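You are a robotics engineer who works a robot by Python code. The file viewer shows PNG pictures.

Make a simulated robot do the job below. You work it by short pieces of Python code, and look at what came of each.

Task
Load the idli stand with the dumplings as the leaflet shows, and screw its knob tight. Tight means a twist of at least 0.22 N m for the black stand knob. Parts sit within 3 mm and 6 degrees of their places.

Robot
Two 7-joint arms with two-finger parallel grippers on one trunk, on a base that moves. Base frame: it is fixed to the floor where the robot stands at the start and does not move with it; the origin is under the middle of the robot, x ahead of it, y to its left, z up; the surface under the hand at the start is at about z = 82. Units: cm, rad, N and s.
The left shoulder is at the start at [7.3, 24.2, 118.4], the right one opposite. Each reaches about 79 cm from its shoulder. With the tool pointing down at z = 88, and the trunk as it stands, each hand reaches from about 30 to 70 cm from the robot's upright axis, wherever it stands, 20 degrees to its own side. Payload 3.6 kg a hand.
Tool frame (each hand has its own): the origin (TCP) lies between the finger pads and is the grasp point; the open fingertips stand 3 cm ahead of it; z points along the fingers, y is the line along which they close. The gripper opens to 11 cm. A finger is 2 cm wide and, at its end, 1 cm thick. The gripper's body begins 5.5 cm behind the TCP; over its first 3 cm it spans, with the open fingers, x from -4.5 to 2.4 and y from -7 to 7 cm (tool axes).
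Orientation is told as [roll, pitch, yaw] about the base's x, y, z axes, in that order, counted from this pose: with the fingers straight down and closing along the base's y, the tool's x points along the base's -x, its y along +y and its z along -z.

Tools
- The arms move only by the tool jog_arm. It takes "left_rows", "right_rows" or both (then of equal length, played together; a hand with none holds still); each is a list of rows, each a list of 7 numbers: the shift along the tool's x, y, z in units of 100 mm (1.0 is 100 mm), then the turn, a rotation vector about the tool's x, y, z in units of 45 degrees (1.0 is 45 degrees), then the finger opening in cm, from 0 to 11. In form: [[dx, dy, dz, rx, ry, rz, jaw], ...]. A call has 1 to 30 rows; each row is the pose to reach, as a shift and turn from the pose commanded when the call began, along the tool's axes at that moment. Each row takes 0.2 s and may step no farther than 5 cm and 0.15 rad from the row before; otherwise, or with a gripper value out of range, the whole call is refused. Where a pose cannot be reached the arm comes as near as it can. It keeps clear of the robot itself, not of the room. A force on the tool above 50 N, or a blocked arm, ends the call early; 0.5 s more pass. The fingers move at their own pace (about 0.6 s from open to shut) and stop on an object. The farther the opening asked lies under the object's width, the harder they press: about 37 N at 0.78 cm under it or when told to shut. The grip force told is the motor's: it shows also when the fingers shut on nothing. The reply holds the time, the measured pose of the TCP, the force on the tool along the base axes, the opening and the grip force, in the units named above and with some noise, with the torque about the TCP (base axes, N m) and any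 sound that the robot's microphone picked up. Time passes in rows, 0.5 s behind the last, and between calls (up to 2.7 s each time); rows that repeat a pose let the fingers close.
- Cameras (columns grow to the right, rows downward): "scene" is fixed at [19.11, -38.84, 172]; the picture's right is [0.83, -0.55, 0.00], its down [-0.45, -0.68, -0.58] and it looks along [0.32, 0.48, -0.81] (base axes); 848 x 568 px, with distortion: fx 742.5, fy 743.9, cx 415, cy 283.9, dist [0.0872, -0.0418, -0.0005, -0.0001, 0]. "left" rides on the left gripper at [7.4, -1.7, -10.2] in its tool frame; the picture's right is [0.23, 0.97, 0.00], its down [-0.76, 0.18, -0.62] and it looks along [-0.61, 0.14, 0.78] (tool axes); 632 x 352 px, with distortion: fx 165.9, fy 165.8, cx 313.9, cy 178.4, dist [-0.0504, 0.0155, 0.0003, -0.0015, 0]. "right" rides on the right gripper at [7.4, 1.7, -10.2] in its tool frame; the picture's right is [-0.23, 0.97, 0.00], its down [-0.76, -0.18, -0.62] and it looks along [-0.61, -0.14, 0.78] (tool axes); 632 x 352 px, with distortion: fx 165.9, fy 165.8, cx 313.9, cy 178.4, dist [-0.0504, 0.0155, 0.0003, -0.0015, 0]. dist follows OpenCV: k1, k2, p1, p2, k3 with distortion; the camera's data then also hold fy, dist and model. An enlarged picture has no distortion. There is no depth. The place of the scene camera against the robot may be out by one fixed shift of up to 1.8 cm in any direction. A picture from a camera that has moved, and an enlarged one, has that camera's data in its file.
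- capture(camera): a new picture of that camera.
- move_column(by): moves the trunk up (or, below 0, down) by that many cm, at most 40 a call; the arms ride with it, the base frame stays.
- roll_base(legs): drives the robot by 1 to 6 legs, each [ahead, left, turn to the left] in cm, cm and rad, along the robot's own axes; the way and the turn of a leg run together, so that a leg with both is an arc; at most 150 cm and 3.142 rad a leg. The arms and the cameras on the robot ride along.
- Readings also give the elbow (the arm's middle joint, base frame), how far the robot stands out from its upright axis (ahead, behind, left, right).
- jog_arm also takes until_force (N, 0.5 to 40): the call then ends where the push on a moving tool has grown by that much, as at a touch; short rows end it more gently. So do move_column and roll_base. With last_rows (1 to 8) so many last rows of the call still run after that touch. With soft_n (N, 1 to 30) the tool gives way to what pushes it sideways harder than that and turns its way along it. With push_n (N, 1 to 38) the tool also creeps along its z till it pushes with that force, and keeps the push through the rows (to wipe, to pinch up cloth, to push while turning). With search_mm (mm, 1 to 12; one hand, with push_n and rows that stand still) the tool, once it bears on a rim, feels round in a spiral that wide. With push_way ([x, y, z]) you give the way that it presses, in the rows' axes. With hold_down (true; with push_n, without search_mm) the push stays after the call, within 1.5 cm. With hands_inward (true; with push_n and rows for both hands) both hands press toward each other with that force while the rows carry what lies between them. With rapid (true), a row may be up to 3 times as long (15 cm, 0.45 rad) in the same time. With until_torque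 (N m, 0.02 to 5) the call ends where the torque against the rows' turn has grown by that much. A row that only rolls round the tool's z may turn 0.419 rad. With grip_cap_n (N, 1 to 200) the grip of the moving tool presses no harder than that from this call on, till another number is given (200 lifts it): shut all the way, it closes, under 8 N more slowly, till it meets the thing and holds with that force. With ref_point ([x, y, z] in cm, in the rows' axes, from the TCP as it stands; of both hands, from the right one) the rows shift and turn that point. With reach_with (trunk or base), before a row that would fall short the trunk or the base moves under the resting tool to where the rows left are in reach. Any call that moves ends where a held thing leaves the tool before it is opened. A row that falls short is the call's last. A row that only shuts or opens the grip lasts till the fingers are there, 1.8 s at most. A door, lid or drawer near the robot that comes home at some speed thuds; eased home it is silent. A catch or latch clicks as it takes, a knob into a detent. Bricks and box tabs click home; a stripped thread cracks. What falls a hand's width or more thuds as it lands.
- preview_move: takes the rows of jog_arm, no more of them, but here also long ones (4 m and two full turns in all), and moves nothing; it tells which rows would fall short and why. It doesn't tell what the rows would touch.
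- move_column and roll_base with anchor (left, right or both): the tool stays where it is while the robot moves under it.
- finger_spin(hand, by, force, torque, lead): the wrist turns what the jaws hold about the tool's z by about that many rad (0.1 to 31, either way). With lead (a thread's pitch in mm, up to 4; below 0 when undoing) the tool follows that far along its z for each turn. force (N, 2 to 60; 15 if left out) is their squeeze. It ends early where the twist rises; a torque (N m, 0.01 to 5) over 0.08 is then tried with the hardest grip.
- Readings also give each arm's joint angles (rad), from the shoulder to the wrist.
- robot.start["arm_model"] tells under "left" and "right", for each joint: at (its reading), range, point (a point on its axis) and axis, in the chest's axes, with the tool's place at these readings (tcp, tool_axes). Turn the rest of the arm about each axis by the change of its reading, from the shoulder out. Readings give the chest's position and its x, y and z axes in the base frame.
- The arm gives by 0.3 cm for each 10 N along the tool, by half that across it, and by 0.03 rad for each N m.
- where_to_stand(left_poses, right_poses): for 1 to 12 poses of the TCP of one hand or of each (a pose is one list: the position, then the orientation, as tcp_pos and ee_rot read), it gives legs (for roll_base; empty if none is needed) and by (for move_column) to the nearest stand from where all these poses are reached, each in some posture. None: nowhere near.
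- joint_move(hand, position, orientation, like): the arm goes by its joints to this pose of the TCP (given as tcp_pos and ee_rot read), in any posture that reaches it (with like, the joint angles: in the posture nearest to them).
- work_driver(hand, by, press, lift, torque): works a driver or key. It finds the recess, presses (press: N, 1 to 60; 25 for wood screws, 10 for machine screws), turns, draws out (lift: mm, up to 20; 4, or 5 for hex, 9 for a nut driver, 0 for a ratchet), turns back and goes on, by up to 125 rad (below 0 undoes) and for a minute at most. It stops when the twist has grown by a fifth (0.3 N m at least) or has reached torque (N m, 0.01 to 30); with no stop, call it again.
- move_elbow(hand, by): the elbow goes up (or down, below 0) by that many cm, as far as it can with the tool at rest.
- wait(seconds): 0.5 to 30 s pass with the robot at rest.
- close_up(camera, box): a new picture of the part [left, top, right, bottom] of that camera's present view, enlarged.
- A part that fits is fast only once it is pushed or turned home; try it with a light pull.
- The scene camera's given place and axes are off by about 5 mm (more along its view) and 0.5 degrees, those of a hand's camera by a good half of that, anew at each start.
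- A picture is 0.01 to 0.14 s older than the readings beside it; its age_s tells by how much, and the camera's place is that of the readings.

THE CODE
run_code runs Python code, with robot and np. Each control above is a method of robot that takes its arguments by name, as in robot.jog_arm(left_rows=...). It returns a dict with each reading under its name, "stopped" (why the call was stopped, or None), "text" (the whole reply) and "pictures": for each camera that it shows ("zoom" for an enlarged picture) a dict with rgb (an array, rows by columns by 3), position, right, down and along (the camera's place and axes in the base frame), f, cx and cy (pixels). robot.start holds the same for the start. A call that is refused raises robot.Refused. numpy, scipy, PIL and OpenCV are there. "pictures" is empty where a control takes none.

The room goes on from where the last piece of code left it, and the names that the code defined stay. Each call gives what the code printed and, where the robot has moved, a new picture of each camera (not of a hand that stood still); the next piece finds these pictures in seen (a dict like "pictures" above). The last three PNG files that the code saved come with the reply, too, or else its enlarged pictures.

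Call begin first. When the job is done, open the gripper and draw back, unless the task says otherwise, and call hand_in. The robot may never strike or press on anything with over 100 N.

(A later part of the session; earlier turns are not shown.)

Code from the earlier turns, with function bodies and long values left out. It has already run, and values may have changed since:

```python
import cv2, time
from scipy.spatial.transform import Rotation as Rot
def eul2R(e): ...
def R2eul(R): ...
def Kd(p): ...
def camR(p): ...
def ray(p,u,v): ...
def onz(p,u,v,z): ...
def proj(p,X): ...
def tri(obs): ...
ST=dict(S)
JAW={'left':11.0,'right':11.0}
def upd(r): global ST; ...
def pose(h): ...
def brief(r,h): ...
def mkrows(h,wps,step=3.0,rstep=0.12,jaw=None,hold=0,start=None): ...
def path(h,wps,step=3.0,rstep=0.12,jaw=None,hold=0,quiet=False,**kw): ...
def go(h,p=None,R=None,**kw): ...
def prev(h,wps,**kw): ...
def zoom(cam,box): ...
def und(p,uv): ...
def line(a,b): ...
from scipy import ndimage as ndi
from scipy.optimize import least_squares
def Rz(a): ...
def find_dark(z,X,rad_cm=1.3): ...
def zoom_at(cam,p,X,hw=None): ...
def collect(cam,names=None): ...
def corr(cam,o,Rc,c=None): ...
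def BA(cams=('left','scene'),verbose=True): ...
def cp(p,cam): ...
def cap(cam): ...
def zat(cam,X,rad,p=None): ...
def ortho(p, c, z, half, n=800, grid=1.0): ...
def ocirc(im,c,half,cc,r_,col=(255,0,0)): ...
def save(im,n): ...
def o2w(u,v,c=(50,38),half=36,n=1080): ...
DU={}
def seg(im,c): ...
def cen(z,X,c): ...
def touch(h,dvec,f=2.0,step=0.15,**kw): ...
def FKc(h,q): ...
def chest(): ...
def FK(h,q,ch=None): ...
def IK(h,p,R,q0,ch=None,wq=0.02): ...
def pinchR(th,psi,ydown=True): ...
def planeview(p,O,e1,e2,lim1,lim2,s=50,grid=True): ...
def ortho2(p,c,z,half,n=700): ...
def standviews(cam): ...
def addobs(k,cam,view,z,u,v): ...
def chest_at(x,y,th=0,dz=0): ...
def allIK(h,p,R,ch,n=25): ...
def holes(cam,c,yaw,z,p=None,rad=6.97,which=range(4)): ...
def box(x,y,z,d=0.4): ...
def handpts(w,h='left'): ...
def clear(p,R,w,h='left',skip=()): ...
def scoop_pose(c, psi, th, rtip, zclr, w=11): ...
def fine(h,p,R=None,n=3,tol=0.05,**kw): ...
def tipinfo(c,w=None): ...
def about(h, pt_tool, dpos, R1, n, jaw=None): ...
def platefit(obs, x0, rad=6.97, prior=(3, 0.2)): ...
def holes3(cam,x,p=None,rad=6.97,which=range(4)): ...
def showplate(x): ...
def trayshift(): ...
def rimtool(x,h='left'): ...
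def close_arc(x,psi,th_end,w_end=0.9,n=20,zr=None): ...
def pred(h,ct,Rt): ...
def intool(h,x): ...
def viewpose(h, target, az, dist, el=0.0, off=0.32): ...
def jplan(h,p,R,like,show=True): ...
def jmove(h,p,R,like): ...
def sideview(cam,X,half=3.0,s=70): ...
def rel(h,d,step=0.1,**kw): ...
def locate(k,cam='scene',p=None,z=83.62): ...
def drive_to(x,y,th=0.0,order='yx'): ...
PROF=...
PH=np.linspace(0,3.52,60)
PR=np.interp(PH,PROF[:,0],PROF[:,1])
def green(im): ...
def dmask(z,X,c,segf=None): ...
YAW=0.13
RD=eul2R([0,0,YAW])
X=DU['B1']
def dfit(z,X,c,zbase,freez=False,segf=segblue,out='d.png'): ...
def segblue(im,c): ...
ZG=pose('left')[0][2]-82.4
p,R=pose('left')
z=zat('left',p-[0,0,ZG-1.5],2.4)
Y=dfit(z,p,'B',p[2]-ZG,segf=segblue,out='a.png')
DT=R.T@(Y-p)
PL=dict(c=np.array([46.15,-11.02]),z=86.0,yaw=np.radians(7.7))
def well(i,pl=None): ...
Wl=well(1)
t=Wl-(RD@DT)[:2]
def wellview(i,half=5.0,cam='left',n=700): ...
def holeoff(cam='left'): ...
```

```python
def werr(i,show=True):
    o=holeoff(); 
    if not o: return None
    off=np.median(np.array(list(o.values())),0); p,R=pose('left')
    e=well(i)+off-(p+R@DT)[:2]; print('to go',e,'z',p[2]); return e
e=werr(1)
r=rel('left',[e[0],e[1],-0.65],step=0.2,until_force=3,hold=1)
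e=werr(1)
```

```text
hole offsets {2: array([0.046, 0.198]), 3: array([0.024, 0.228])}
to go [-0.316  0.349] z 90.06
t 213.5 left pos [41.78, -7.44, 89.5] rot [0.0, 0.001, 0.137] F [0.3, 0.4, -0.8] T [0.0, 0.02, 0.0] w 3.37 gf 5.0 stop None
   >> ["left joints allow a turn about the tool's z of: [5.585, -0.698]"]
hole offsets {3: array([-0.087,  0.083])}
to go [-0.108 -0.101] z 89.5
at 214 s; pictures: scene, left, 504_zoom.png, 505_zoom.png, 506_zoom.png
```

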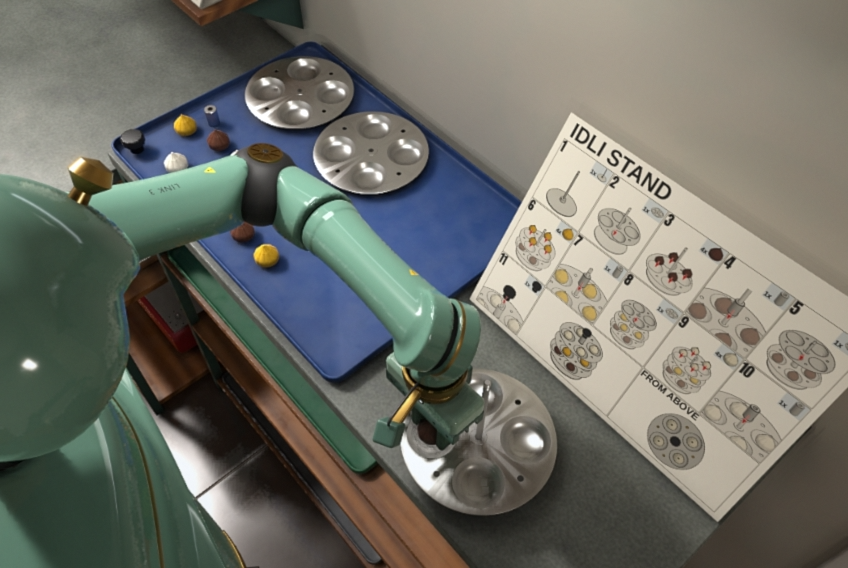

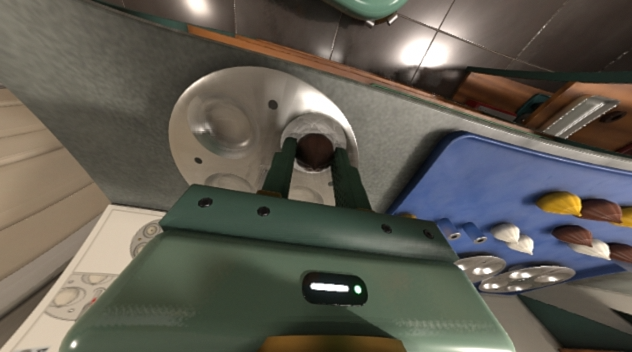

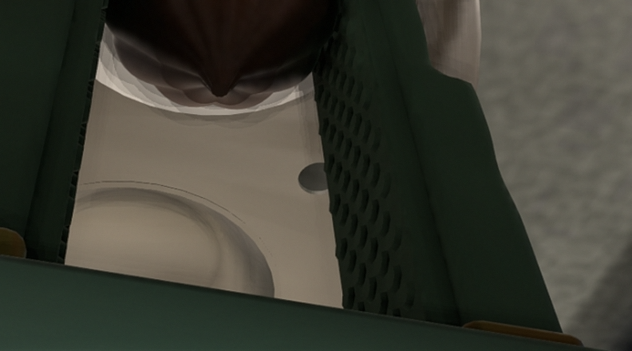

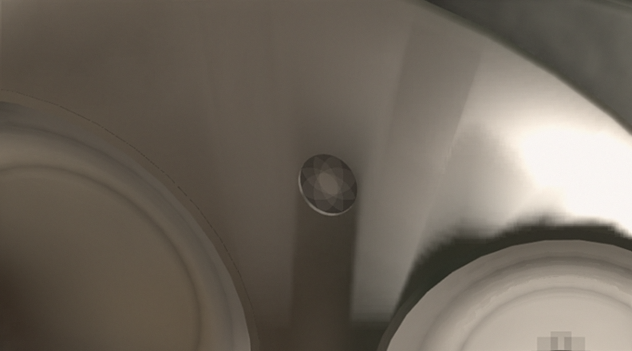

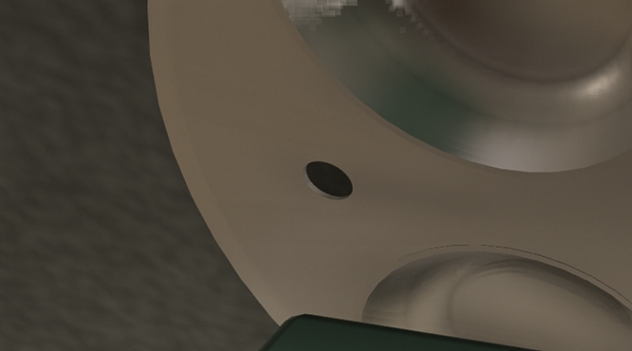

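```python
def circfit(im,c,half,circles,mask=None,rng_=0.6,cap_=0.06):
    n=im.shape[0]; s=n/(2*half); g=ndi.gaussian_filter(np.log(im.astype(float).mean(2)+8),1.5)
    gy,gx=np.gradient(g); bad=(im.sum(2)==0)|ndi.binary_opening(green(im),iterations=3)
    if mask is not None: bad|=mask
    bad=ndi.binary_dilation(bad,iterations=6); gx[bad]=0; gy[bad]=0
    P_=[];N=[];Wt=[]
    for cc,r_,wt in circles:
        a=np.linspace(0,2*np.pi,max(40,int(r_*60)),endpoint=False)
        P_.append(np.stack([(n-1)/2-(cc[1]+r_*np.sin(a)-c[1])*s,(n-1)/2-(cc[0]+r_*np.cos(a)-c[0])*s],1)); N.append(np.stack([-np.sin(a),-np.cos(a)],1)); Wt.append(np.full(len(a),wt))
    P_=np.vstack(P_);N=np.vstack(N);Wt=np.concatenate(Wt)
    def score(d):
        q=[P_[:,1]-d[0]*s,P_[:,0]-d[1]*s]
        v=np.abs(ndi.map_coordinates(gx,q,order=1)*N[:,0]+ndi.map_coordinates(gy,q,order=1)*N[:,1]); return (Wt*np.tanh(v/cap_)).sum()
    best=max(((score((a,b)),a,b) for a in np.arange(-rng_,rng_+.01,0.04) for b in np.arange(-rng_,rng_+.01,0.04)))
    best=max(((score((a,b)),a,b) for a in best[1]+np.arange(-.04,.041,0.01) for b in best[2]+np.arange(-.04,.041,0.01)))
    return np.array(best[1:]),best[0]
def platecircles(pl):
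    cs=[(pl['c'],9.4,0.5)]
    for j in range(4):
        a=pl['yaw']+j*np.pi/2; cs+=[(well(j,pl),3.05,1.0),(pl['c']+6.97*np.array([np.cos(a),np.sin(a)]),0.38,1.0)]
    return cs
def wellfit(i,half=5.5,n=660,out='a.png',cam='left'):
    Wl=well(i); z=zat(cam,np.r_[Wl,PL['z']],5.6); im=ortho(z,Wl,PL['z'],half,n)
    off,sc=circfit(im,Wl,half,platecircles(PL))
    for cc,r_,_ in platecircles(PL): ocirc(im,Wl,half,cc+off,r_)
    if out: save(im,out)
    return off,sc
def werr(i,out='a.png'):
    off,sc=wellfit(i,out=out); p,R=pose('left'); e=well(i)+off-(p+R@DT)[:2]; print('well off',off,'score',round(sc),'to go',e,'z',p[2]); return e
e=werr(1)
r=rel('left',[e[0]*0.4,e[1]*0.4,89.05-pose('left')[0][2]],step=0.12,until_force=3,hold=1)
e=werr(1,'b.png')
```

```text
well off [-0.06  0.02] score 251 to go [-0.081 -0.164] z 89.5
t 214.7 left pos [41.69, -7.44, 89.1] rot [0.0, 0.001, 0.137] F [-0.9, 0.9, 0.1] T [0.01, 0.02, 0.01] w 3.37 gf 4.2 stop None
   >> ["left joints allow a turn about the tool's z of: [5.585, -0.698]"]
well off [-0.12  0.02] score 240 to go [-0.051 -0.164] z 89.1
at 215 s; pictures: scene, left, a.png, b.png
```

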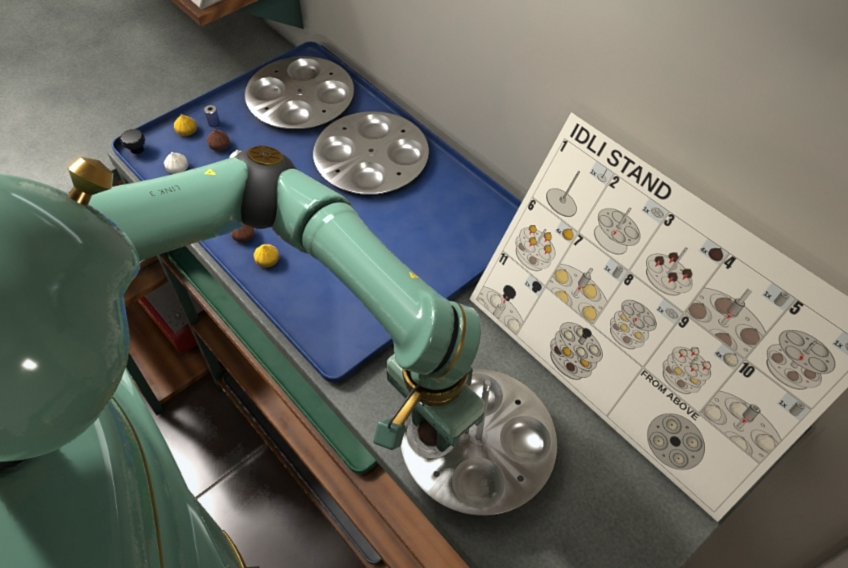

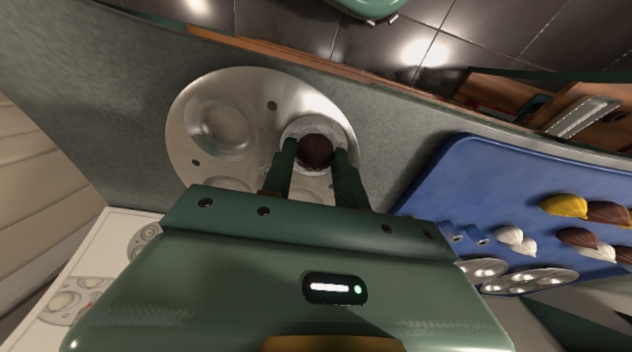

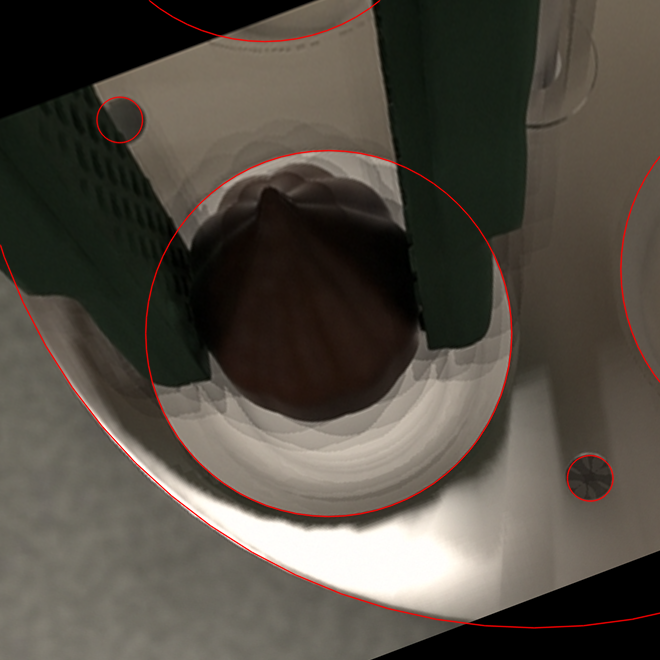

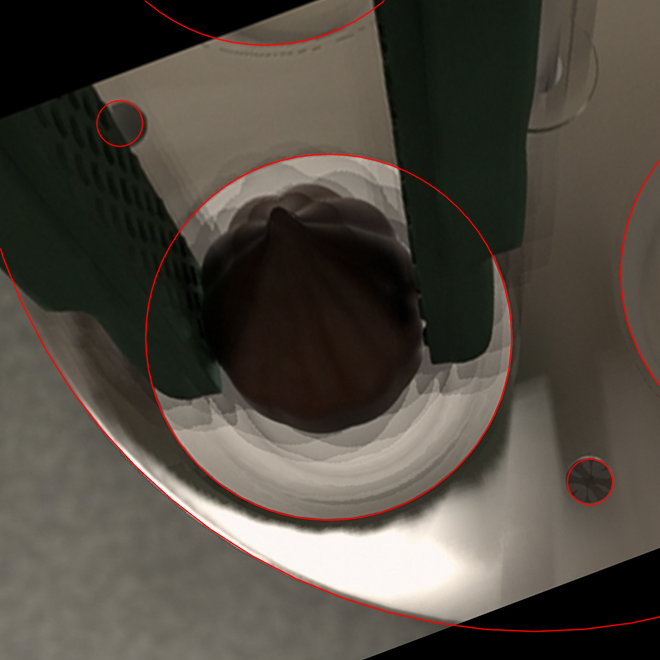

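```python
r=rel('left',[-0.03,-0.11,-0.05],step=0.12,until_force=3,hold=1)
e=werr(1,None)
if np.linalg.norm(e)<0.13:
    r=go('left',None,None,jaw=4.0,hold=3)
    r=rel('left',[0,0,4.0],step=0.6,until_force=4,hold=1)
    off,sc=wellfit(1,out='a.png'); print(off)
    zd=zat('left',np.r_[well(1),86.5],2.6); save(zd['rgb'],'b.png'); print('tip if centred',proj(zd,np.r_[well(1)+off,84.87+3.52]))
```

```text
t 215.5 left pos [41.67, -7.52, 89.05] rot [0.0, 0.001, 0.137] F [-0.2, -0.4, -0.5] T [-0.02, 0.01, 0.0] w 3.37 gf 4.1 stop None
   >> ["left joints allow a turn about the tool's z of: [5.585, -0.698]"]
well off [-0.15  0.1 ] score 216 to go [-0.061 -0.004] z 89.05
t 216.7 left pos [41.54, -7.57, 89.04] rot [-0.004, -0.004, 0.137] F [0.6, 0.1, -0.4] T [0.0, -0.01, -0.02] w 3.89 gf 0.0 stop None
   >> ["left joints allow a turn about the tool's z of: [5.585, -0.698]"]
t 218.7 left pos [41.45, -7.6, 93.08] rot [-0.004, -0.006, 0.137] F [-0.5, 0.2, -0.2] T [-0.02, 0.0, -0.02] w 4.01 gf 0.1 stop None
   >> ["left joints allow a turn about the tool's z of: [5.76, -0.698]"]
[-0.22  0.04]
tip if centred [[325.07  227.098]]
at 219 s; pictures: scene, left, a.png, b.png
```

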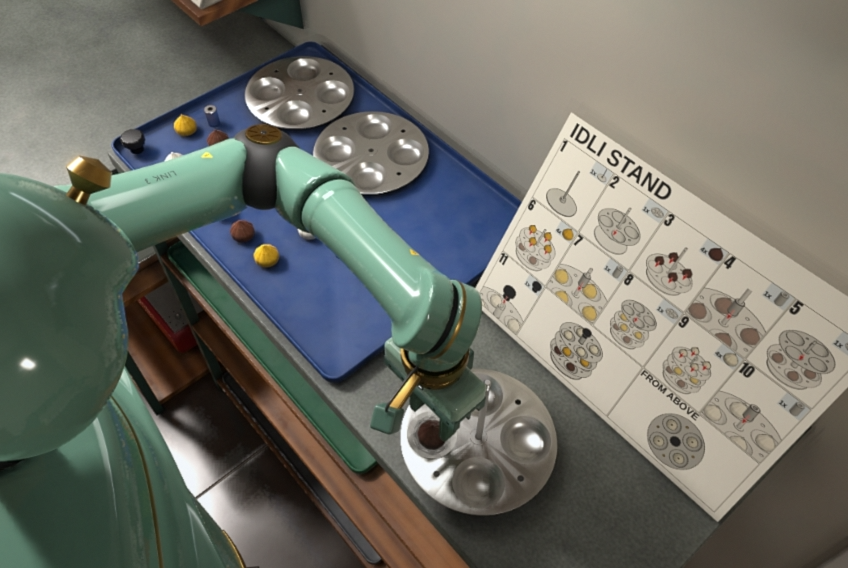

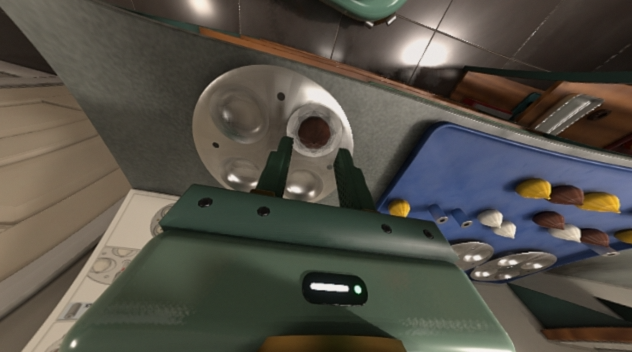

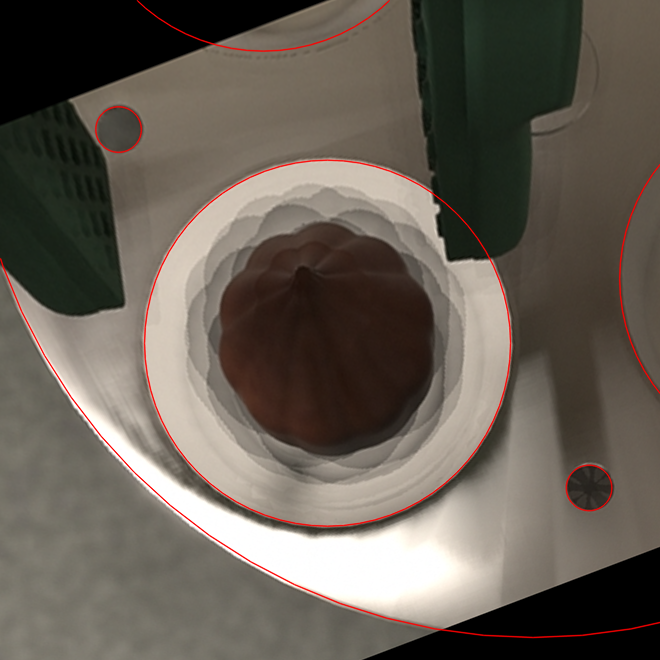

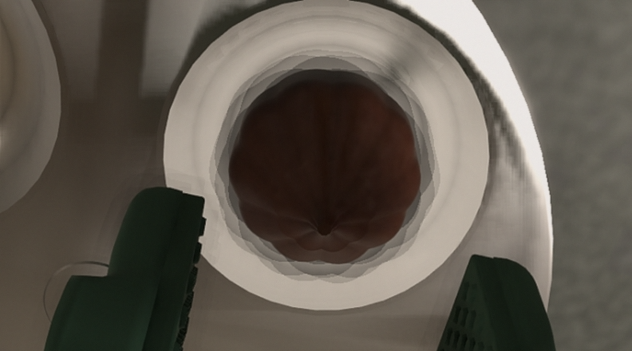

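```python
ZC=105.5
def chk(r):
    if r['stopped']: raise Exception('stopped: '+str(r['stopped']))
    if 'out of reach' in r['text']: print(r['text']); raise Exception('reach')
    return r
def longgo(h,p,R=None,step=3.0,rstep=0.12,**kw):
    p0,Ra=pose(h); p=np.array(p,float); R=Ra if R is None else R
    rv=Rot.from_matrix(Ra.T@R).as_rotvec(); n=int(np.ceil(max(np.linalg.norm(p-p0)/step,np.linalg.norm(rv)/rstep,1e-3)/26))
    for i in range(1,n+1): r=chk(go(h,p0+(p-p0)*i/n,Ra@Rot.from_rotvec(rv*i/n).as_matrix(),step=step,rstep=rstep,quiet=True,**kw))
    return r
def pick(k,yaw=YAW):
    global DT,ZG
    X=DU[k]; R=eul2R([0,0,yaw]); p,_=pose('left')
    if p[2]<ZC-0.5: chk(rel('left',[0,0,ZC-p[2]],step=1.2,until_force=5,quiet=True))
    longgo('left',[X[0],X[1],ZC-2],R,jaw=5.1)
    chk(go('left',[X[0],X[1],90.0],R,step=2.0,hold=1,quiet=True))
    Y=dfit(zat('left',X,2.6),X,k[0],82.4,segf=segblue,out=None)
    assert np.linalg.norm(Y[:2]-X[:2])<0.8
    chk(go('left',[Y[0],Y[1],86.4],R,step=0.5,until_force=4,hold=1,quiet=True))
    dz=86.3-pose('left')[0][2]
    if dz<-0.08: chk(rel('left',[0,0,dz],quiet=True))
    r=go('left',None,None,jaw=0,hold=6,grip_cap_n=5)
    ZG=pose('left')[0][2]-82.4
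    r=chk(rel('left',[0,0,4],step=1.0,hold=1,quiet=True))
    p,R=pose('left'); z=zat('left',p-[0,0,ZG-1.5],2.4); Y=dfit(z,p,k[0],p[2]-ZG,segf=segblue,out='a.png')
    DT=R.T@(Y-p); DT[2]=0; print('in tool',DT,'ZG',ZG,'w',r['left_grip_width'])
    assert 3.1<r['left_grip_width']<3.8 and np.linalg.norm(DT)<0.5
def hover(i,yaw=YAW):
    R=eul2R([0,0,yaw]); p,_=pose('left'); t=well(i)-(R@DT)[:2]
    chk(go('left',[p[0],p[1],ZC],None,step=3,quiet=True))
    longgo('left',[t[0],t[1],ZC],R,hold=1)
    chk(go('left',[t[0],t[1],PL['z']+4.2],R,step=0.8,until_force=4,hold=1,quiet=True))
    e=werr(i,'b.png'); return e
def setdown(i,e):
    zr=PL['z']+3.03
    assert np.linalg.norm(e)<0.7
    chk(rel('left',[e[0]*0.75,e[1]*0.75,zr+0.4-pose('left')[0][2]],step=0.2,until_force=3.5,hold=1,quiet=True))
    for it in range(5):
        e=werr(i,'b.png'); dz=zr-pose('left')[0][2]
        if np.linalg.norm(e)<0.1 and dz>-0.1: break
        assert np.linalg.norm(e)<0.5
        chk(rel('left',[e[0]*0.65,e[1]*0.65,min(dz,0)],step=0.15,until_force=3.5,hold=1,quiet=True))
    else:
        e=werr(i,'b.png'); assert np.linalg.norm(e)<0.15
    r=go('left',None,None,jaw=round(ST['left_grip_width']+0.6,2),hold=3)
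    chk(rel('left',[0,0,4.0],step=0.6,until_force=4,hold=1,quiet=True))
    off,sc=wellfit(i,out=None); Wl=well(i); zd=zat('left',np.r_[Wl,PL['z']],4.0); im=ortho(zd,Wl,PL['z'],4,560)
    ocirc(im,Wl,4,Wl+off,3.05); ocirc(im,Wl,4,Wl+off,1.95,(0,255,255))
    o=zd['position']; T=np.r_[Wl+off,PL['z']-1.1+3.52]; T=o+(T-o)*(PL['z']-o[2])/(T[2]-o[2]); ocirc(im,Wl,4,T,0.3,(0,255,0)); save(im,'b.png')
pick('B2'); e=hover(3)
```

```text
dfit [37.473 36.694 82.4   -0.026] n 580 rms 0.033
t 234.1 left pos [37.41, 36.54, 86.37] rot [-0.002, -0.004, 0.134] F [-0.9, 0.3, 1.3] T [-0.02, -0.01, 0.0] w 3.44 gf 4.4 stop None
   >> ["left joints allow a turn about the tool's z of: [4.014, -1.92]"]
dfit [37.384 36.427 86.34  -0.04 ] n 491 rms 0.031
in tool [ 0.127 -0.168  0.   ] ZG 3.969999999999999 w 3.44
well off [-0.01  0.04] score 175 to go [-0.042 -0.01 ] z 90.32
at 248 s; pictures: scene, left, a.png, b.png
```

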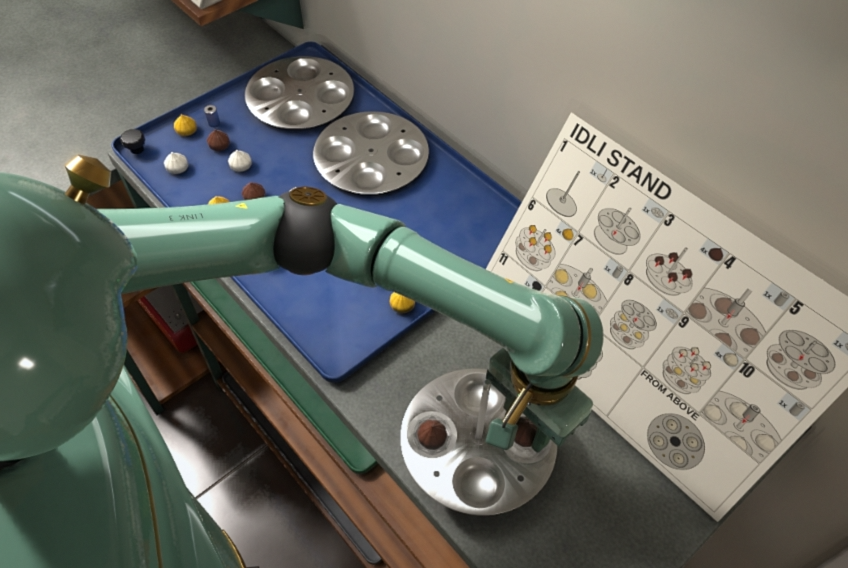

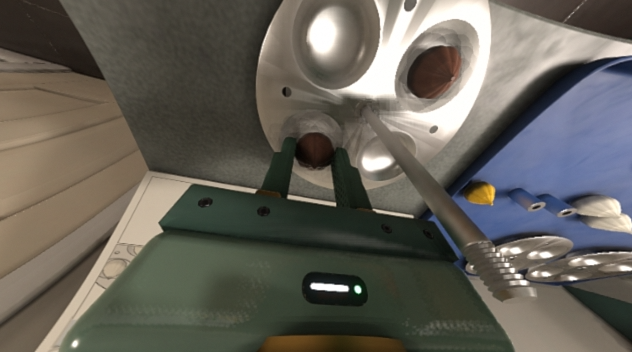

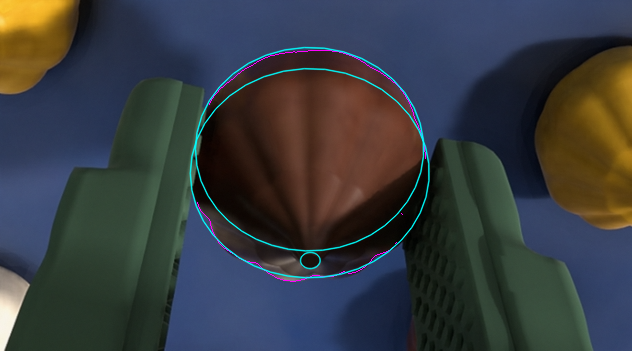

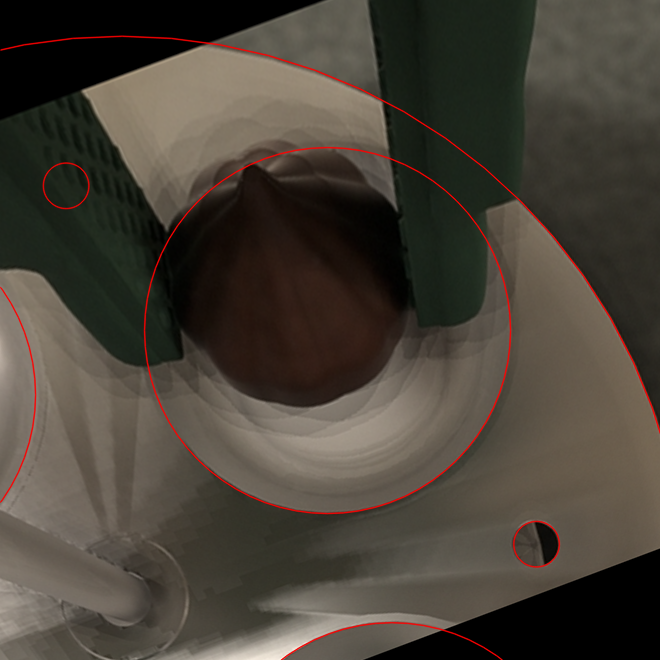

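```python
def toolfromcam(p,h='left'):
    # p: corrected picture -> TCP pose at the time of the picture
    Rc=camR(p); Rt=Rc@MR[h].T; return p['position']-Rt@MT[h],Rt
MR={};MT={}
r=upd(robot.wait(seconds=1.0)); brief(r,'left')
for h in ('left','right'):
    c=cap(h); p,R=pose(h); MR[h]=R.T@camR(c); MT[h]=R.T@(c['position']-p); print(MT[h])
for i in range(3):
    c=robot.capture(camera='left'); print(c['pictures']['left']['position'],c.get('left_tcp_pos'),c.get('time_s'))
z=zat('left',pose('left')[0]-[0,0,ZG-1.5],2.4); pt_,Rt_=toolfromcam(z)
im=z['rgb'].copy()
w=ST['left_grip_width']
for q in [(1,w/2,3),(1,-w/2,3),(0.127,0,ZG-3.52),(0.127,-0.168,ZG-3.52)]:
    uv=proj(z,pt_+Rt_@np.array(q))[0]; cv2.circle(im,(int(uv[0]),int(uv[1])),4,(255,255,0),1); print(q,uv)
save((255*(im/255.)**0.6).astype(np.uint8),'a.png')
```

```text
t 248.7 left pos [50.76, -14.22, 90.33] rot [0.006, 0.0, 0.135] F [0.4, 0.3, -1.4] T [0.03, 0.03, -0.01] w 3.44 gf 4.6 stop None
[  7.287  -1.625 -10.37 ]
[  7.151   1.811 -10.411]
[ 43.77 -16.82 100.5 ] None None
[ 43.77 -16.82 100.5 ] None None
[ 43.77 -16.82 100.5 ] None None
(1, 1.72, 3) [447.887 139.781]
(1, -1.72, 3) [219.922  91.663]
(0.127, 0, np.float64(0.44999999999999885)) [322.46  261.931]
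(0.127, -0.168, np.float64(0.44999999999999885)) [310.028 259.573]
at 249 s; pictures: scene, a.png
```

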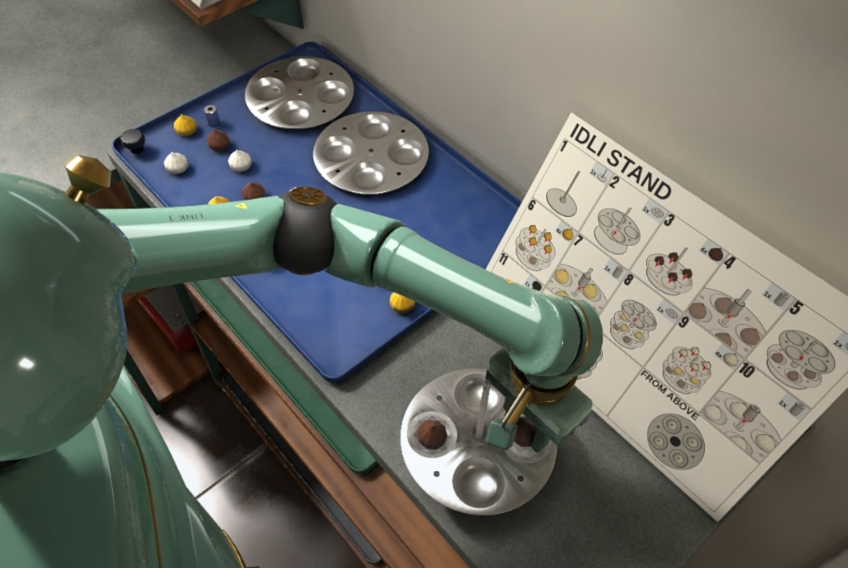

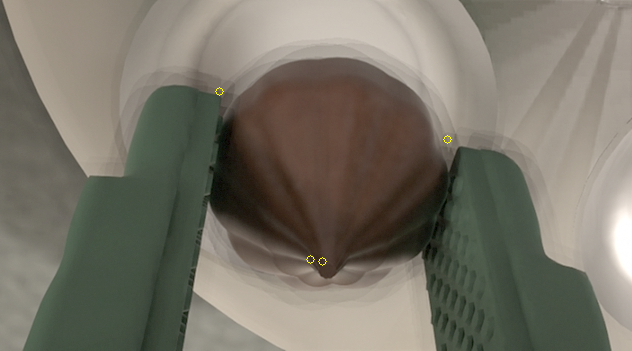

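```python
Y=onz(z,327,270,pt_[2]-ZG+3.52); DT=Rt_.T@(Y-pt_); DT[2]=0; print(DT)
def wellfit(i,half=5.5,n=660,out='a.png',cam='left'):
    global LASTZ
    Wl=well(i); z=zat(cam,np.r_[Wl,PL['z']],5.6); LASTZ=z; im=ortho(z,Wl,PL['z'],half,n)
    off,sc=circfit(im,Wl,half,platecircles(PL))
    for cc,r_,_ in platecircles(PL): ocirc(im,Wl,half,cc+off,r_)
    if cam=='left':
        p,R=toolfromcam(z); o=z['position']; T=p+R@(DT+[0,0,ZG-3.52]); T=o+(T-o)*(PL['z']-o[2])/(T[2]-o[2]); ocirc(im,Wl,half,T,0.25,(0,255,0))
    if out: save(im,out)
    return off,sc
def werr(i,out='a.png'):
    off,sc=wellfit(i,out=out); p,R=toolfromcam(LASTZ); e=well(i)+off-(p+R@DT)[:2]; print('well off',off,'score',round(sc),'to go',e,'z',round(p[2],2),'drift',(p-pose('left')[0]).round(2)); return e
def pick(k,yaw=YAW):
    global DT,ZG
    X=DU[k]; R=eul2R([0,0,yaw]); p,_=pose('left')
    if p[2]<ZC-0.5: chk(rel('left',[0,0,ZC-p[2]],step=1.2,until_force=5,quiet=True))
    longgo('left',[X[0],X[1],ZC-2],R,jaw=5.1)
    chk(go('left',[X[0],X[1],90.0],R,step=2.0,hold=3,quiet=True))
    Y=dfit(zat('left',X,2.6),X,k[0],82.4,segf=segblue,out=None)
    assert np.linalg.norm(Y[:2]-X[:2])<0.8
    chk(go('left',[Y[0],Y[1],86.4],R,step=0.5,until_force=4,hold=2,quiet=True))
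    dz=86.3-pose('left')[0][2]
    if dz<-0.08: chk(rel('left',[0,0,dz],quiet=True))
    r=go('left',None,None,jaw=0,hold=6,grip_cap_n=5)
    ZG=pose('left')[0][2]-82.4
    r=chk(rel('left',[0,0,4],step=1.0,hold=4,quiet=True))
    p,R=pose('left'); z=zat('left',p-[0,0,ZG-1.5],2.4); p,R=toolfromcam(z); Y=dfit(z,p,k[0],p[2]-ZG,segf=segblue,out='a.png')
    DT=R.T@(Y-p); DT[2]=0; print('in tool',DT,'ZG',ZG,'w',r['left_grip_width'])
    assert 3.1<r['left_grip_width']<3.8 and np.linalg.norm(DT)<0.5
e=werr(3,'a.png'); setdown(3,e)
```

```text
[0.014 0.088 0.   ]
well off [0.01 0.  ] score 190 to go [-0.08 -0.31] z 90.33 drift [ 0.  0. -0.]
well off [ 0.05 -0.08] score 189 to go [-0.068 -0.023] z 89.57 drift [ 0.08 -0.11  0.05]
well off [-0.06  0.03] score 133 to go [-0.163  0.109] z 88.86 drift [ 0.06 -0.05 -0.11]
well off [-0.06  0.04] score 145 to go [-0.046 -0.056] z 88.88 drift [ 0.09 -0.15 -0.16]
t 253.1 left pos [50.63, -14.36, 89.05] rot [0.007, 0.0, 0.134] F [0.8, 0.2, 0.1] T [0.02, 0.03, 0.0] w 4.04 gf 0.3 stop None
   >> ["left joints allow a turn about the tool's z of: [4.887, -1.047]"]
at 255 s; pictures: scene, left, a.png, b.png
```

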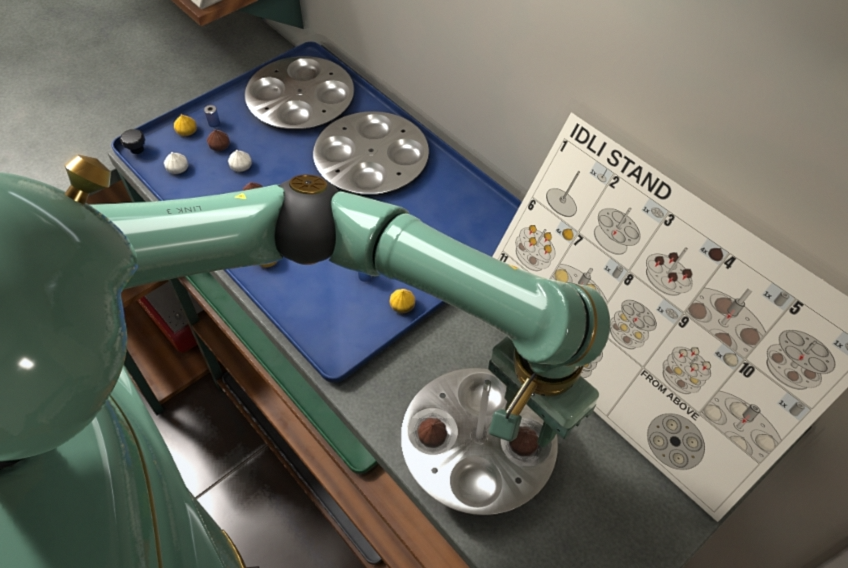

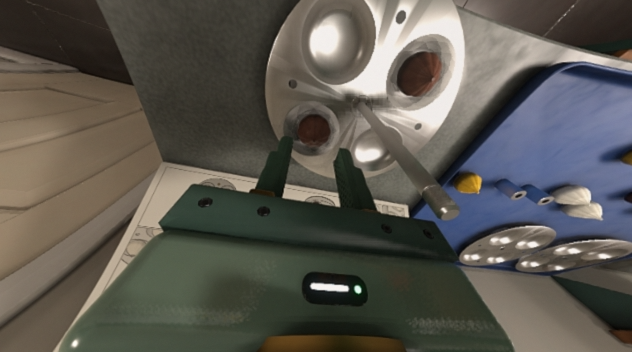

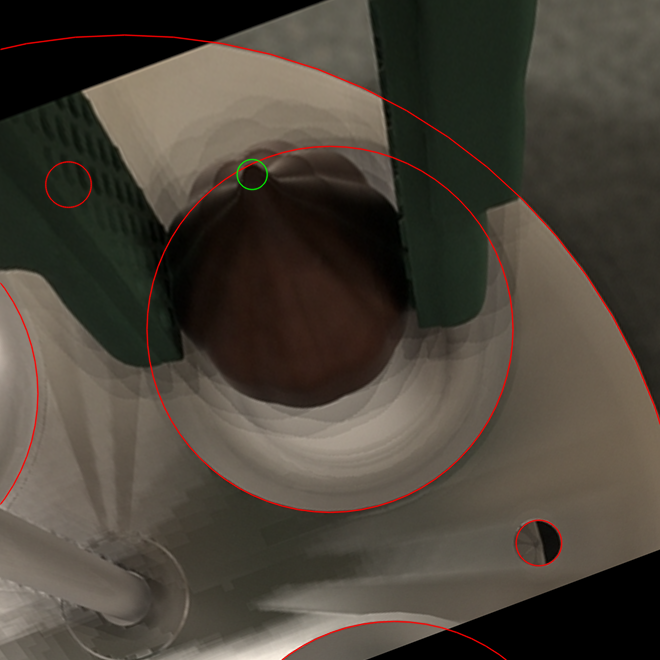

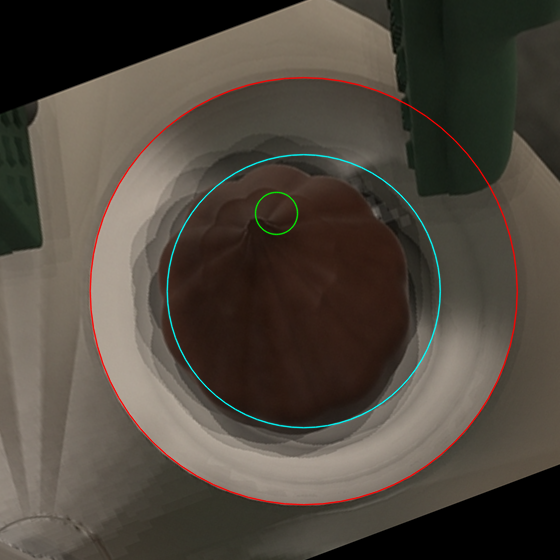

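```python
def campose(): 
    p,R=toolfromcam(cap('left')); return p.round(2)
print(pose('left')[0],campose())
for d in ([0.1,-0.15,-0.3],[0.1,0.1,0.0],[-0.2,0.05,0.3]):
    r=rel('left',d,step=0.15,hold=1,quiet=True); print('cmd',d,'read',r['left_tcp_pos'],r['chest position'],'cam',campose(),campose())
    for i in range(3):
        r=upd(robot.wait(seconds=0.5)); print('   ',r['time_s'],r['left_tcp_pos'],r['chest position'],campose())
```

```text
[ 50.7  -14.48  92.88] [ 50.66 -14.51  92.91]
cmd [0.1, -0.15, -0.3] read [50.65, -14.45, 92.48] [5.81, -8.35, 118.13] cam [ 50.58 -14.65  92.31] [ 50.58 -14.65  92.31]
    256.6 [50.64, -14.45, 92.51] [5.81, -8.34, 118.13] [ 50.56 -14.66  92.33]
    257.1 [50.65, -14.45, 92.51] [5.81, -8.33, 118.13] [ 50.57 -14.66  92.34]
    257.6 [50.65, -14.45, 92.51] [5.81, -8.34, 118.13] [ 50.57 -14.66  92.34]
cmd [0.1, 0.1, 0.0] read [50.66, -14.45, 92.43] [5.81, -8.34, 118.14] cam [ 50.77 -14.58  92.55] [ 50.77 -14.58  92.55]
    258.9 [50.66, -14.45, 92.44] [5.81, -8.34, 118.13] [ 50.77 -14.59  92.57]
    259.4 [50.66, -14.46, 92.44] [5.81, -8.34, 118.13] [ 50.77 -14.59  92.55]
    259.9 [50.66, -14.45, 92.44] [5.81, -8.34, 118.13] [ 50.77 -14.59  92.55]
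cmd [-0.2, 0.05, 0.3] read [50.37, -14.45, 92.82] [5.81, -8.33, 118.13] cam [ 50.5  -14.56  92.76] [ 50.5  -14.56  92.76]
    261.7 [50.37, -14.47, 92.81] [5.81, -8.34, 118.13] [ 50.5  -14.58  92.75]
    262.2 [50.37, -14.47, 92.81] [5.81, -8.34, 118.13] [ 50.49 -14.58  92.75]
    262.7 [50.37, -14.46, 92.81] [5.81, -8.34, 118.13] [ 50.5  -14.57  92.75]
at 263 s; pictures: scene
```

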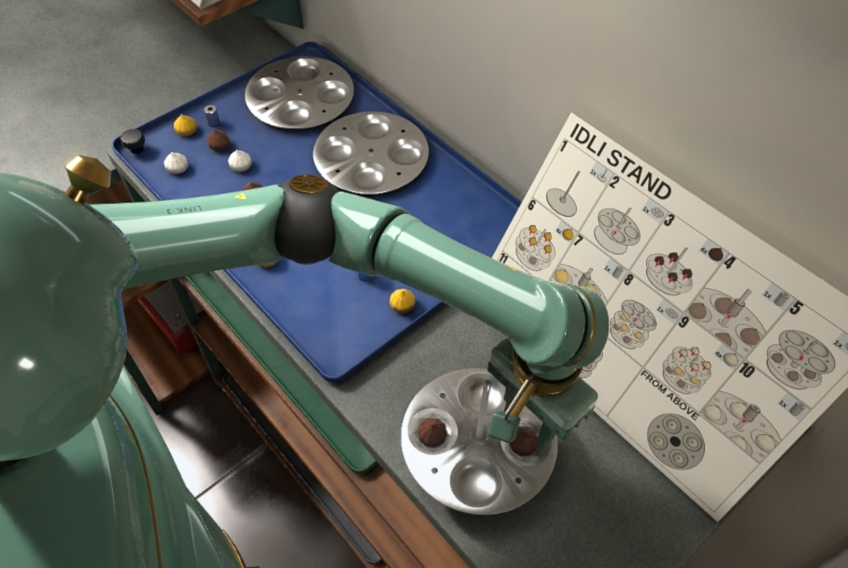

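```python
EST={}
def rawpose(h): return np.array(ST[h+'_tcp_pos'],float), eul2R(ST[h+'_ee_rot'])
def resync(h):
    p,R=rawpose(h); EST[h]=[p,R,0.09**2,0.003**2]
def upd(r,keep=False):
    global ST
    if 'left_tcp_pos' in r: ST={**ST,**r}
    if not keep:
        for h in ('left','right'):
            p,R=rawpose(h)
            if h not in EST or np.linalg.norm(p-EST[h][0])>0.4 or np.linalg.norm(Rot.from_matrix(R.T@EST[h][1]).as_rotvec())>0.02: resync(h)
    return r
def pose(h): return EST[h][0].copy(),EST[h][1].copy()
def path(h,wps,step=3.0,rstep=0.12,jaw=None,hold=0,quiet=False,**kw):
    rows,j=mkrows(h,wps,step,rstep,jaw,hold)
    if len(rows)>30: raise Exception('too many rows %d'%len(rows))
    p0,Ra=pose(h); r=upd(robot.jog_arm(**{h+'_rows':rows},**kw),keep=True); JAW[h]=j
    d=np.array(rows[-1][:3])*10; rv=np.array(rows[-1][3:6])*np.pi/4
    p1=p0+Ra@d; R1=Ra@Rot.from_rotvec(rv).as_matrix(); pm,Rm=rawpose(h)
    if r['stopped'] or np.linalg.norm(pm-p1)>0.7 or any(k in kw for k in ('push_n','soft_n','ref_point')): resync(h)
    else:
        Pp=EST[h][2]+(0.003*np.linalg.norm(d))**2+0.02**2; Pr=EST[h][3]+(0.002*np.linalg.norm(rv))**2+0.0005**2
        kp=Pp/(Pp+0.11**2); kr=Pr/(Pr+0.004**2)
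        if np.linalg.norm(d)<0.02 and np.linalg.norm(rv)<1e-3: kp*=0.3;kr*=0.3
        EST[h]=[p1+kp*(pm-p1),R1@Rot.from_rotvec(kr*Rot.from_matrix(R1.T@Rm).as_rotvec()).as_matrix(),Pp*(1-kp),Pr*(1-kr)]
    if not quiet or r['stopped']: brief(r,h)
    return r
resync('left');resync('right')
NOM={'left':np.array([7.4,-1.7,-10.2]),'right':np.array([7.4,1.7,-10.2])}
def nomR(h):
    s=1 if h=='left' else -1
    M=np.array([[0.2274*s,0.9738,0.0],[-0.7603,0.1779*s,-0.6248],[-0.6085,0.1416*s,0.7809]]).T
    U,_,Vt=np.linalg.svd(M); return U@Vt
for h in NOM:
    MT[h],MR[h]=corr(h,NOM[h],nomR(h)); print(MT[h])
# edge fit of the plate in a picture: x, y, z, yaw
from scipy.optimize import minimize
def plate_pts(x,wells=range(4)):
    P_=[];N=[];Wt=[]; pl=dict(c=x[:2],yaw=x[3])
    for cc,r_,wt in platecircles(pl):
        a=np.linspace(0,2*np.pi,max(40,int(r_*40)),endpoint=False); n=np.stack([np.cos(a),np.sin(a),0*a],1)
        P_.append(np.r_[cc,x[2]]+r_*n); N.append(n); Wt.append(np.full(len(a),wt))
    return np.vstack(P_),np.vstack(N),np.concatenate(Wt)
def pj(z,X):
    q=(X-z['position'])@camR(z); return q[:,:2]/q[:,2:]*z['f']+[z['cx'],z['cy']]
def pfit(z,pl=None,zsig=0.15,wide=True,out=None,marks=()):
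    pl=pl or PL; im=z['rgb']; bad=ndi.binary_dilation(ndi.binary_opening(green(cv2.GaussianBlur(im,(0,0),1)),iterations=3),iterations=5)
    L=np.log(im.astype(float).mean(2)+8); x0=np.r_[pl['c'],pl['z'],pl['yaw']]
    def mk(sig,cap_):
        gy,gx=np.gradient(ndi.gaussian_filter(L,sig)); gx[bad]=0; gy[bad]=0
        def sc(x):
            X,N,Wt=plate_pts(x); uv=pj(z,X); T=pj(z,X+0.01*np.stack([-N[:,1],N[:,0],0*N[:,0]],1))-uv; T/=np.linalg.norm(T,axis=1)[:,None]
            q=[uv[:,1],uv[:,0]]; v=np.abs(ndi.map_coordinates(gx,q,order=1)*T[:,1]-ndi.map_coordinates(gy,q,order=1)*T[:,0])
            return -(Wt*np.tanh(v/cap_)).sum()+2*((x[2]-x0[2])/zsig)**2
        return sc
    s1=mk(2.5,0.03); s2=mk(1.1,0.06)
    g=np.arange(-0.4,0.41,0.1); ya=np.radians(np.arange(-6,6.1,1.0)) if wide else np.radians([-1,0,1])
    c=sorted(((s1(x0+[a,b,0,y]),a,b,y) for a in g for b in g for y in ya))[:3]; best=None
    for _,a,b,y in c:
        x=x0+[a,b,0,y]
        for s in (s1,s2):
            res=minimize(s,x,method='Nelder-Mead',options=dict(initial_simplex=np.vstack([x,x+np.diag([0.05,0.05,0.08,0.008])]),xatol=1e-3,fatol=0.02,maxfev=200)); x=res.x
        if best is None or res.fun<best[0]: best=(res.fun,x)
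    x=best[1]
    v=(255*(im/255.)**0.7).astype(np.uint8).copy()
    for p_ in pj(z,plate_pts(x)[0])[::3]: 
        if abs(p_).max()<5000: cv2.circle(v,(int(round(p_[0])),int(round(p_[1]))),0,(255,0,0),-1)
    return dict(c=x[:2],z=x[2],yaw=x[3]),-best[0],v
def drawdump(v,z,xy,zb,col=(0,255,255),which=(5,10)):
    for h_,r_ in PROF[list(which)]:
        a=np.linspace(0,2*np.pi,40); uv=pj(z,np.stack([xy[0]+max(r_,0.3)*np.cos(a),xy[1]+max(r_,0.3)*np.sin(a),0*a+h_+zb],1))
        if abs(uv).max()<5000: cv2.polylines(v,[np.int32(uv*16)],True,col,1,cv2.LINE_AA,4)
r=rel('left',[0,0,13],step=1.0,until_force=5,hold=1)
r=go('left',[52,-9.5,106],RD,hold=2)
t0=time.time()
z=zat('left',np.r_[PL['c'],86],8); pl,sc,v=pfit(z); print(pl,np.degrees(pl['yaw']),sc,time.time()-t0)
for i in (1,3): drawdump(v,z,well(i,pl),pl['z']-1.1)
save(cv2.resize(v,None,fx=2,fy=2,interpolation=cv2.INTER_CUBIC),'a.png')
```

```text
[  7.411  -1.751 -10.391]
[  7.294   1.727 -10.313]
t 268.5 left pos [50.63, -14.31, 105.98] rot [0.005, 0.003, 0.135] F [-0.2, -0.1, 0.8] T [-0.04, -0.03, -0.04] w 4.04 gf 0.1 stop None
   >> ["left joints allow a turn about the tool's z of: [5.585, -1.396]"]
t 269.4 left pos [52.06, -9.52, 105.86] rot [-0.006, 0.0, 0.123] F [0.8, -1.0, -0.9] T [0.0, -0.05, 0.01] w 4.04 gf 0.2 stop None
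   >> ["left joints allow a turn about the tool's z of: [5.411, -1.571]"]
{'c': array([ 46.241, -11.014]), 'z': np.float64(85.98708639160046), 'yaw': np.float64(0.06902541965600545)} 3.954865225408467 616.0623787999485 5.407580614089966
at 269 s; pictures: scene, left, a.png
```

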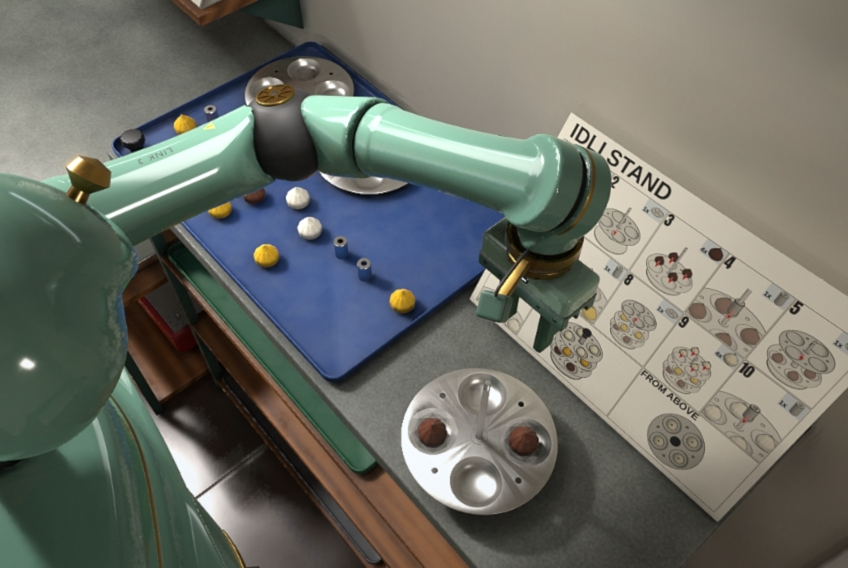

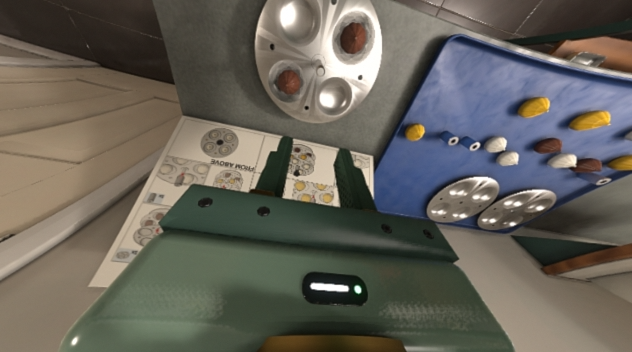

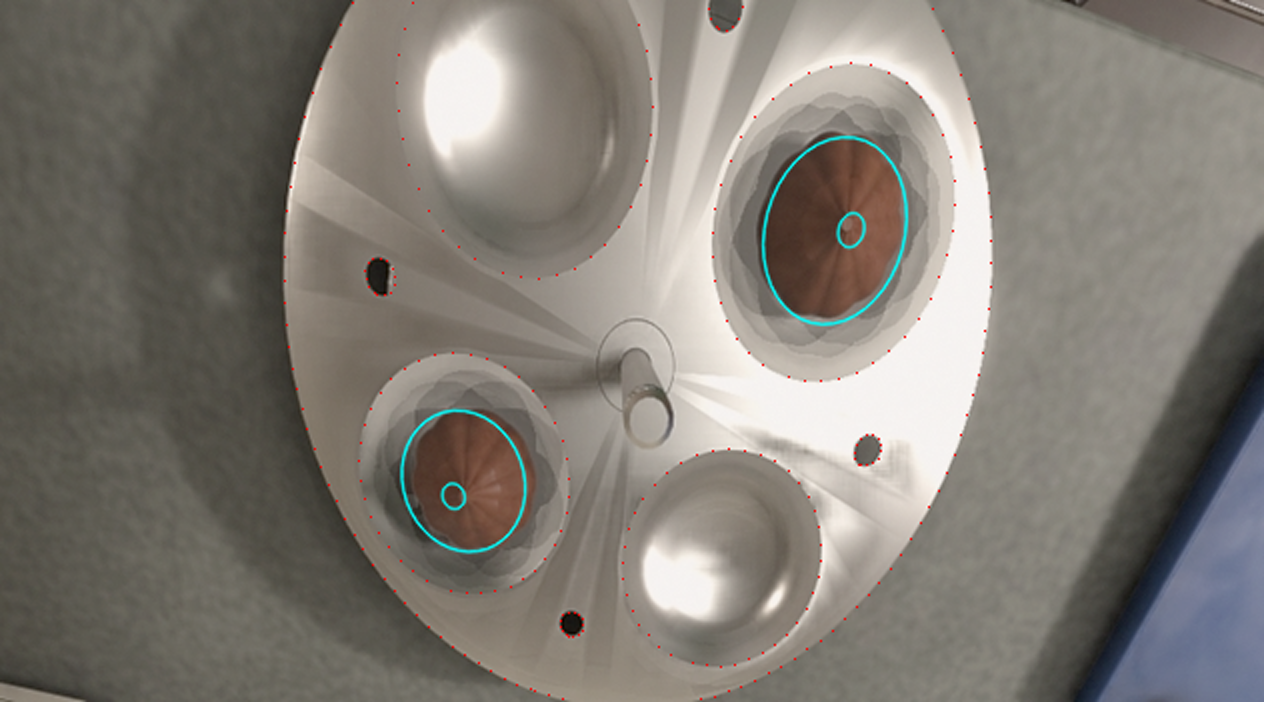

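```python
PL=dict(c=np.array([46.2,-11.02]),z=86.0,yaw=pl['yaw']); ZL=z; plL=pl
zs=zat('scene',np.r_[PL['c'],86],8); pls,sc,v=pfit(zs); print(pls,np.degrees(pls['yaw']),sc)
for i in (1,3): drawdump(v,zs,well(i,pls),pls['z']-1.1)
save(cv2.resize(v,None,fx=1.5,fy=1.5,interpolation=cv2.INTER_CUBIC),'a.png')
```

```text
{'c': array([ 46.085, -11.158]), 'z': np.float64(86.49698926806278), 'yaw': np.float64(0.06883104633216872)} 3.9437284543026925 560.6688342386601
at 269 s; pictures: a.png
```

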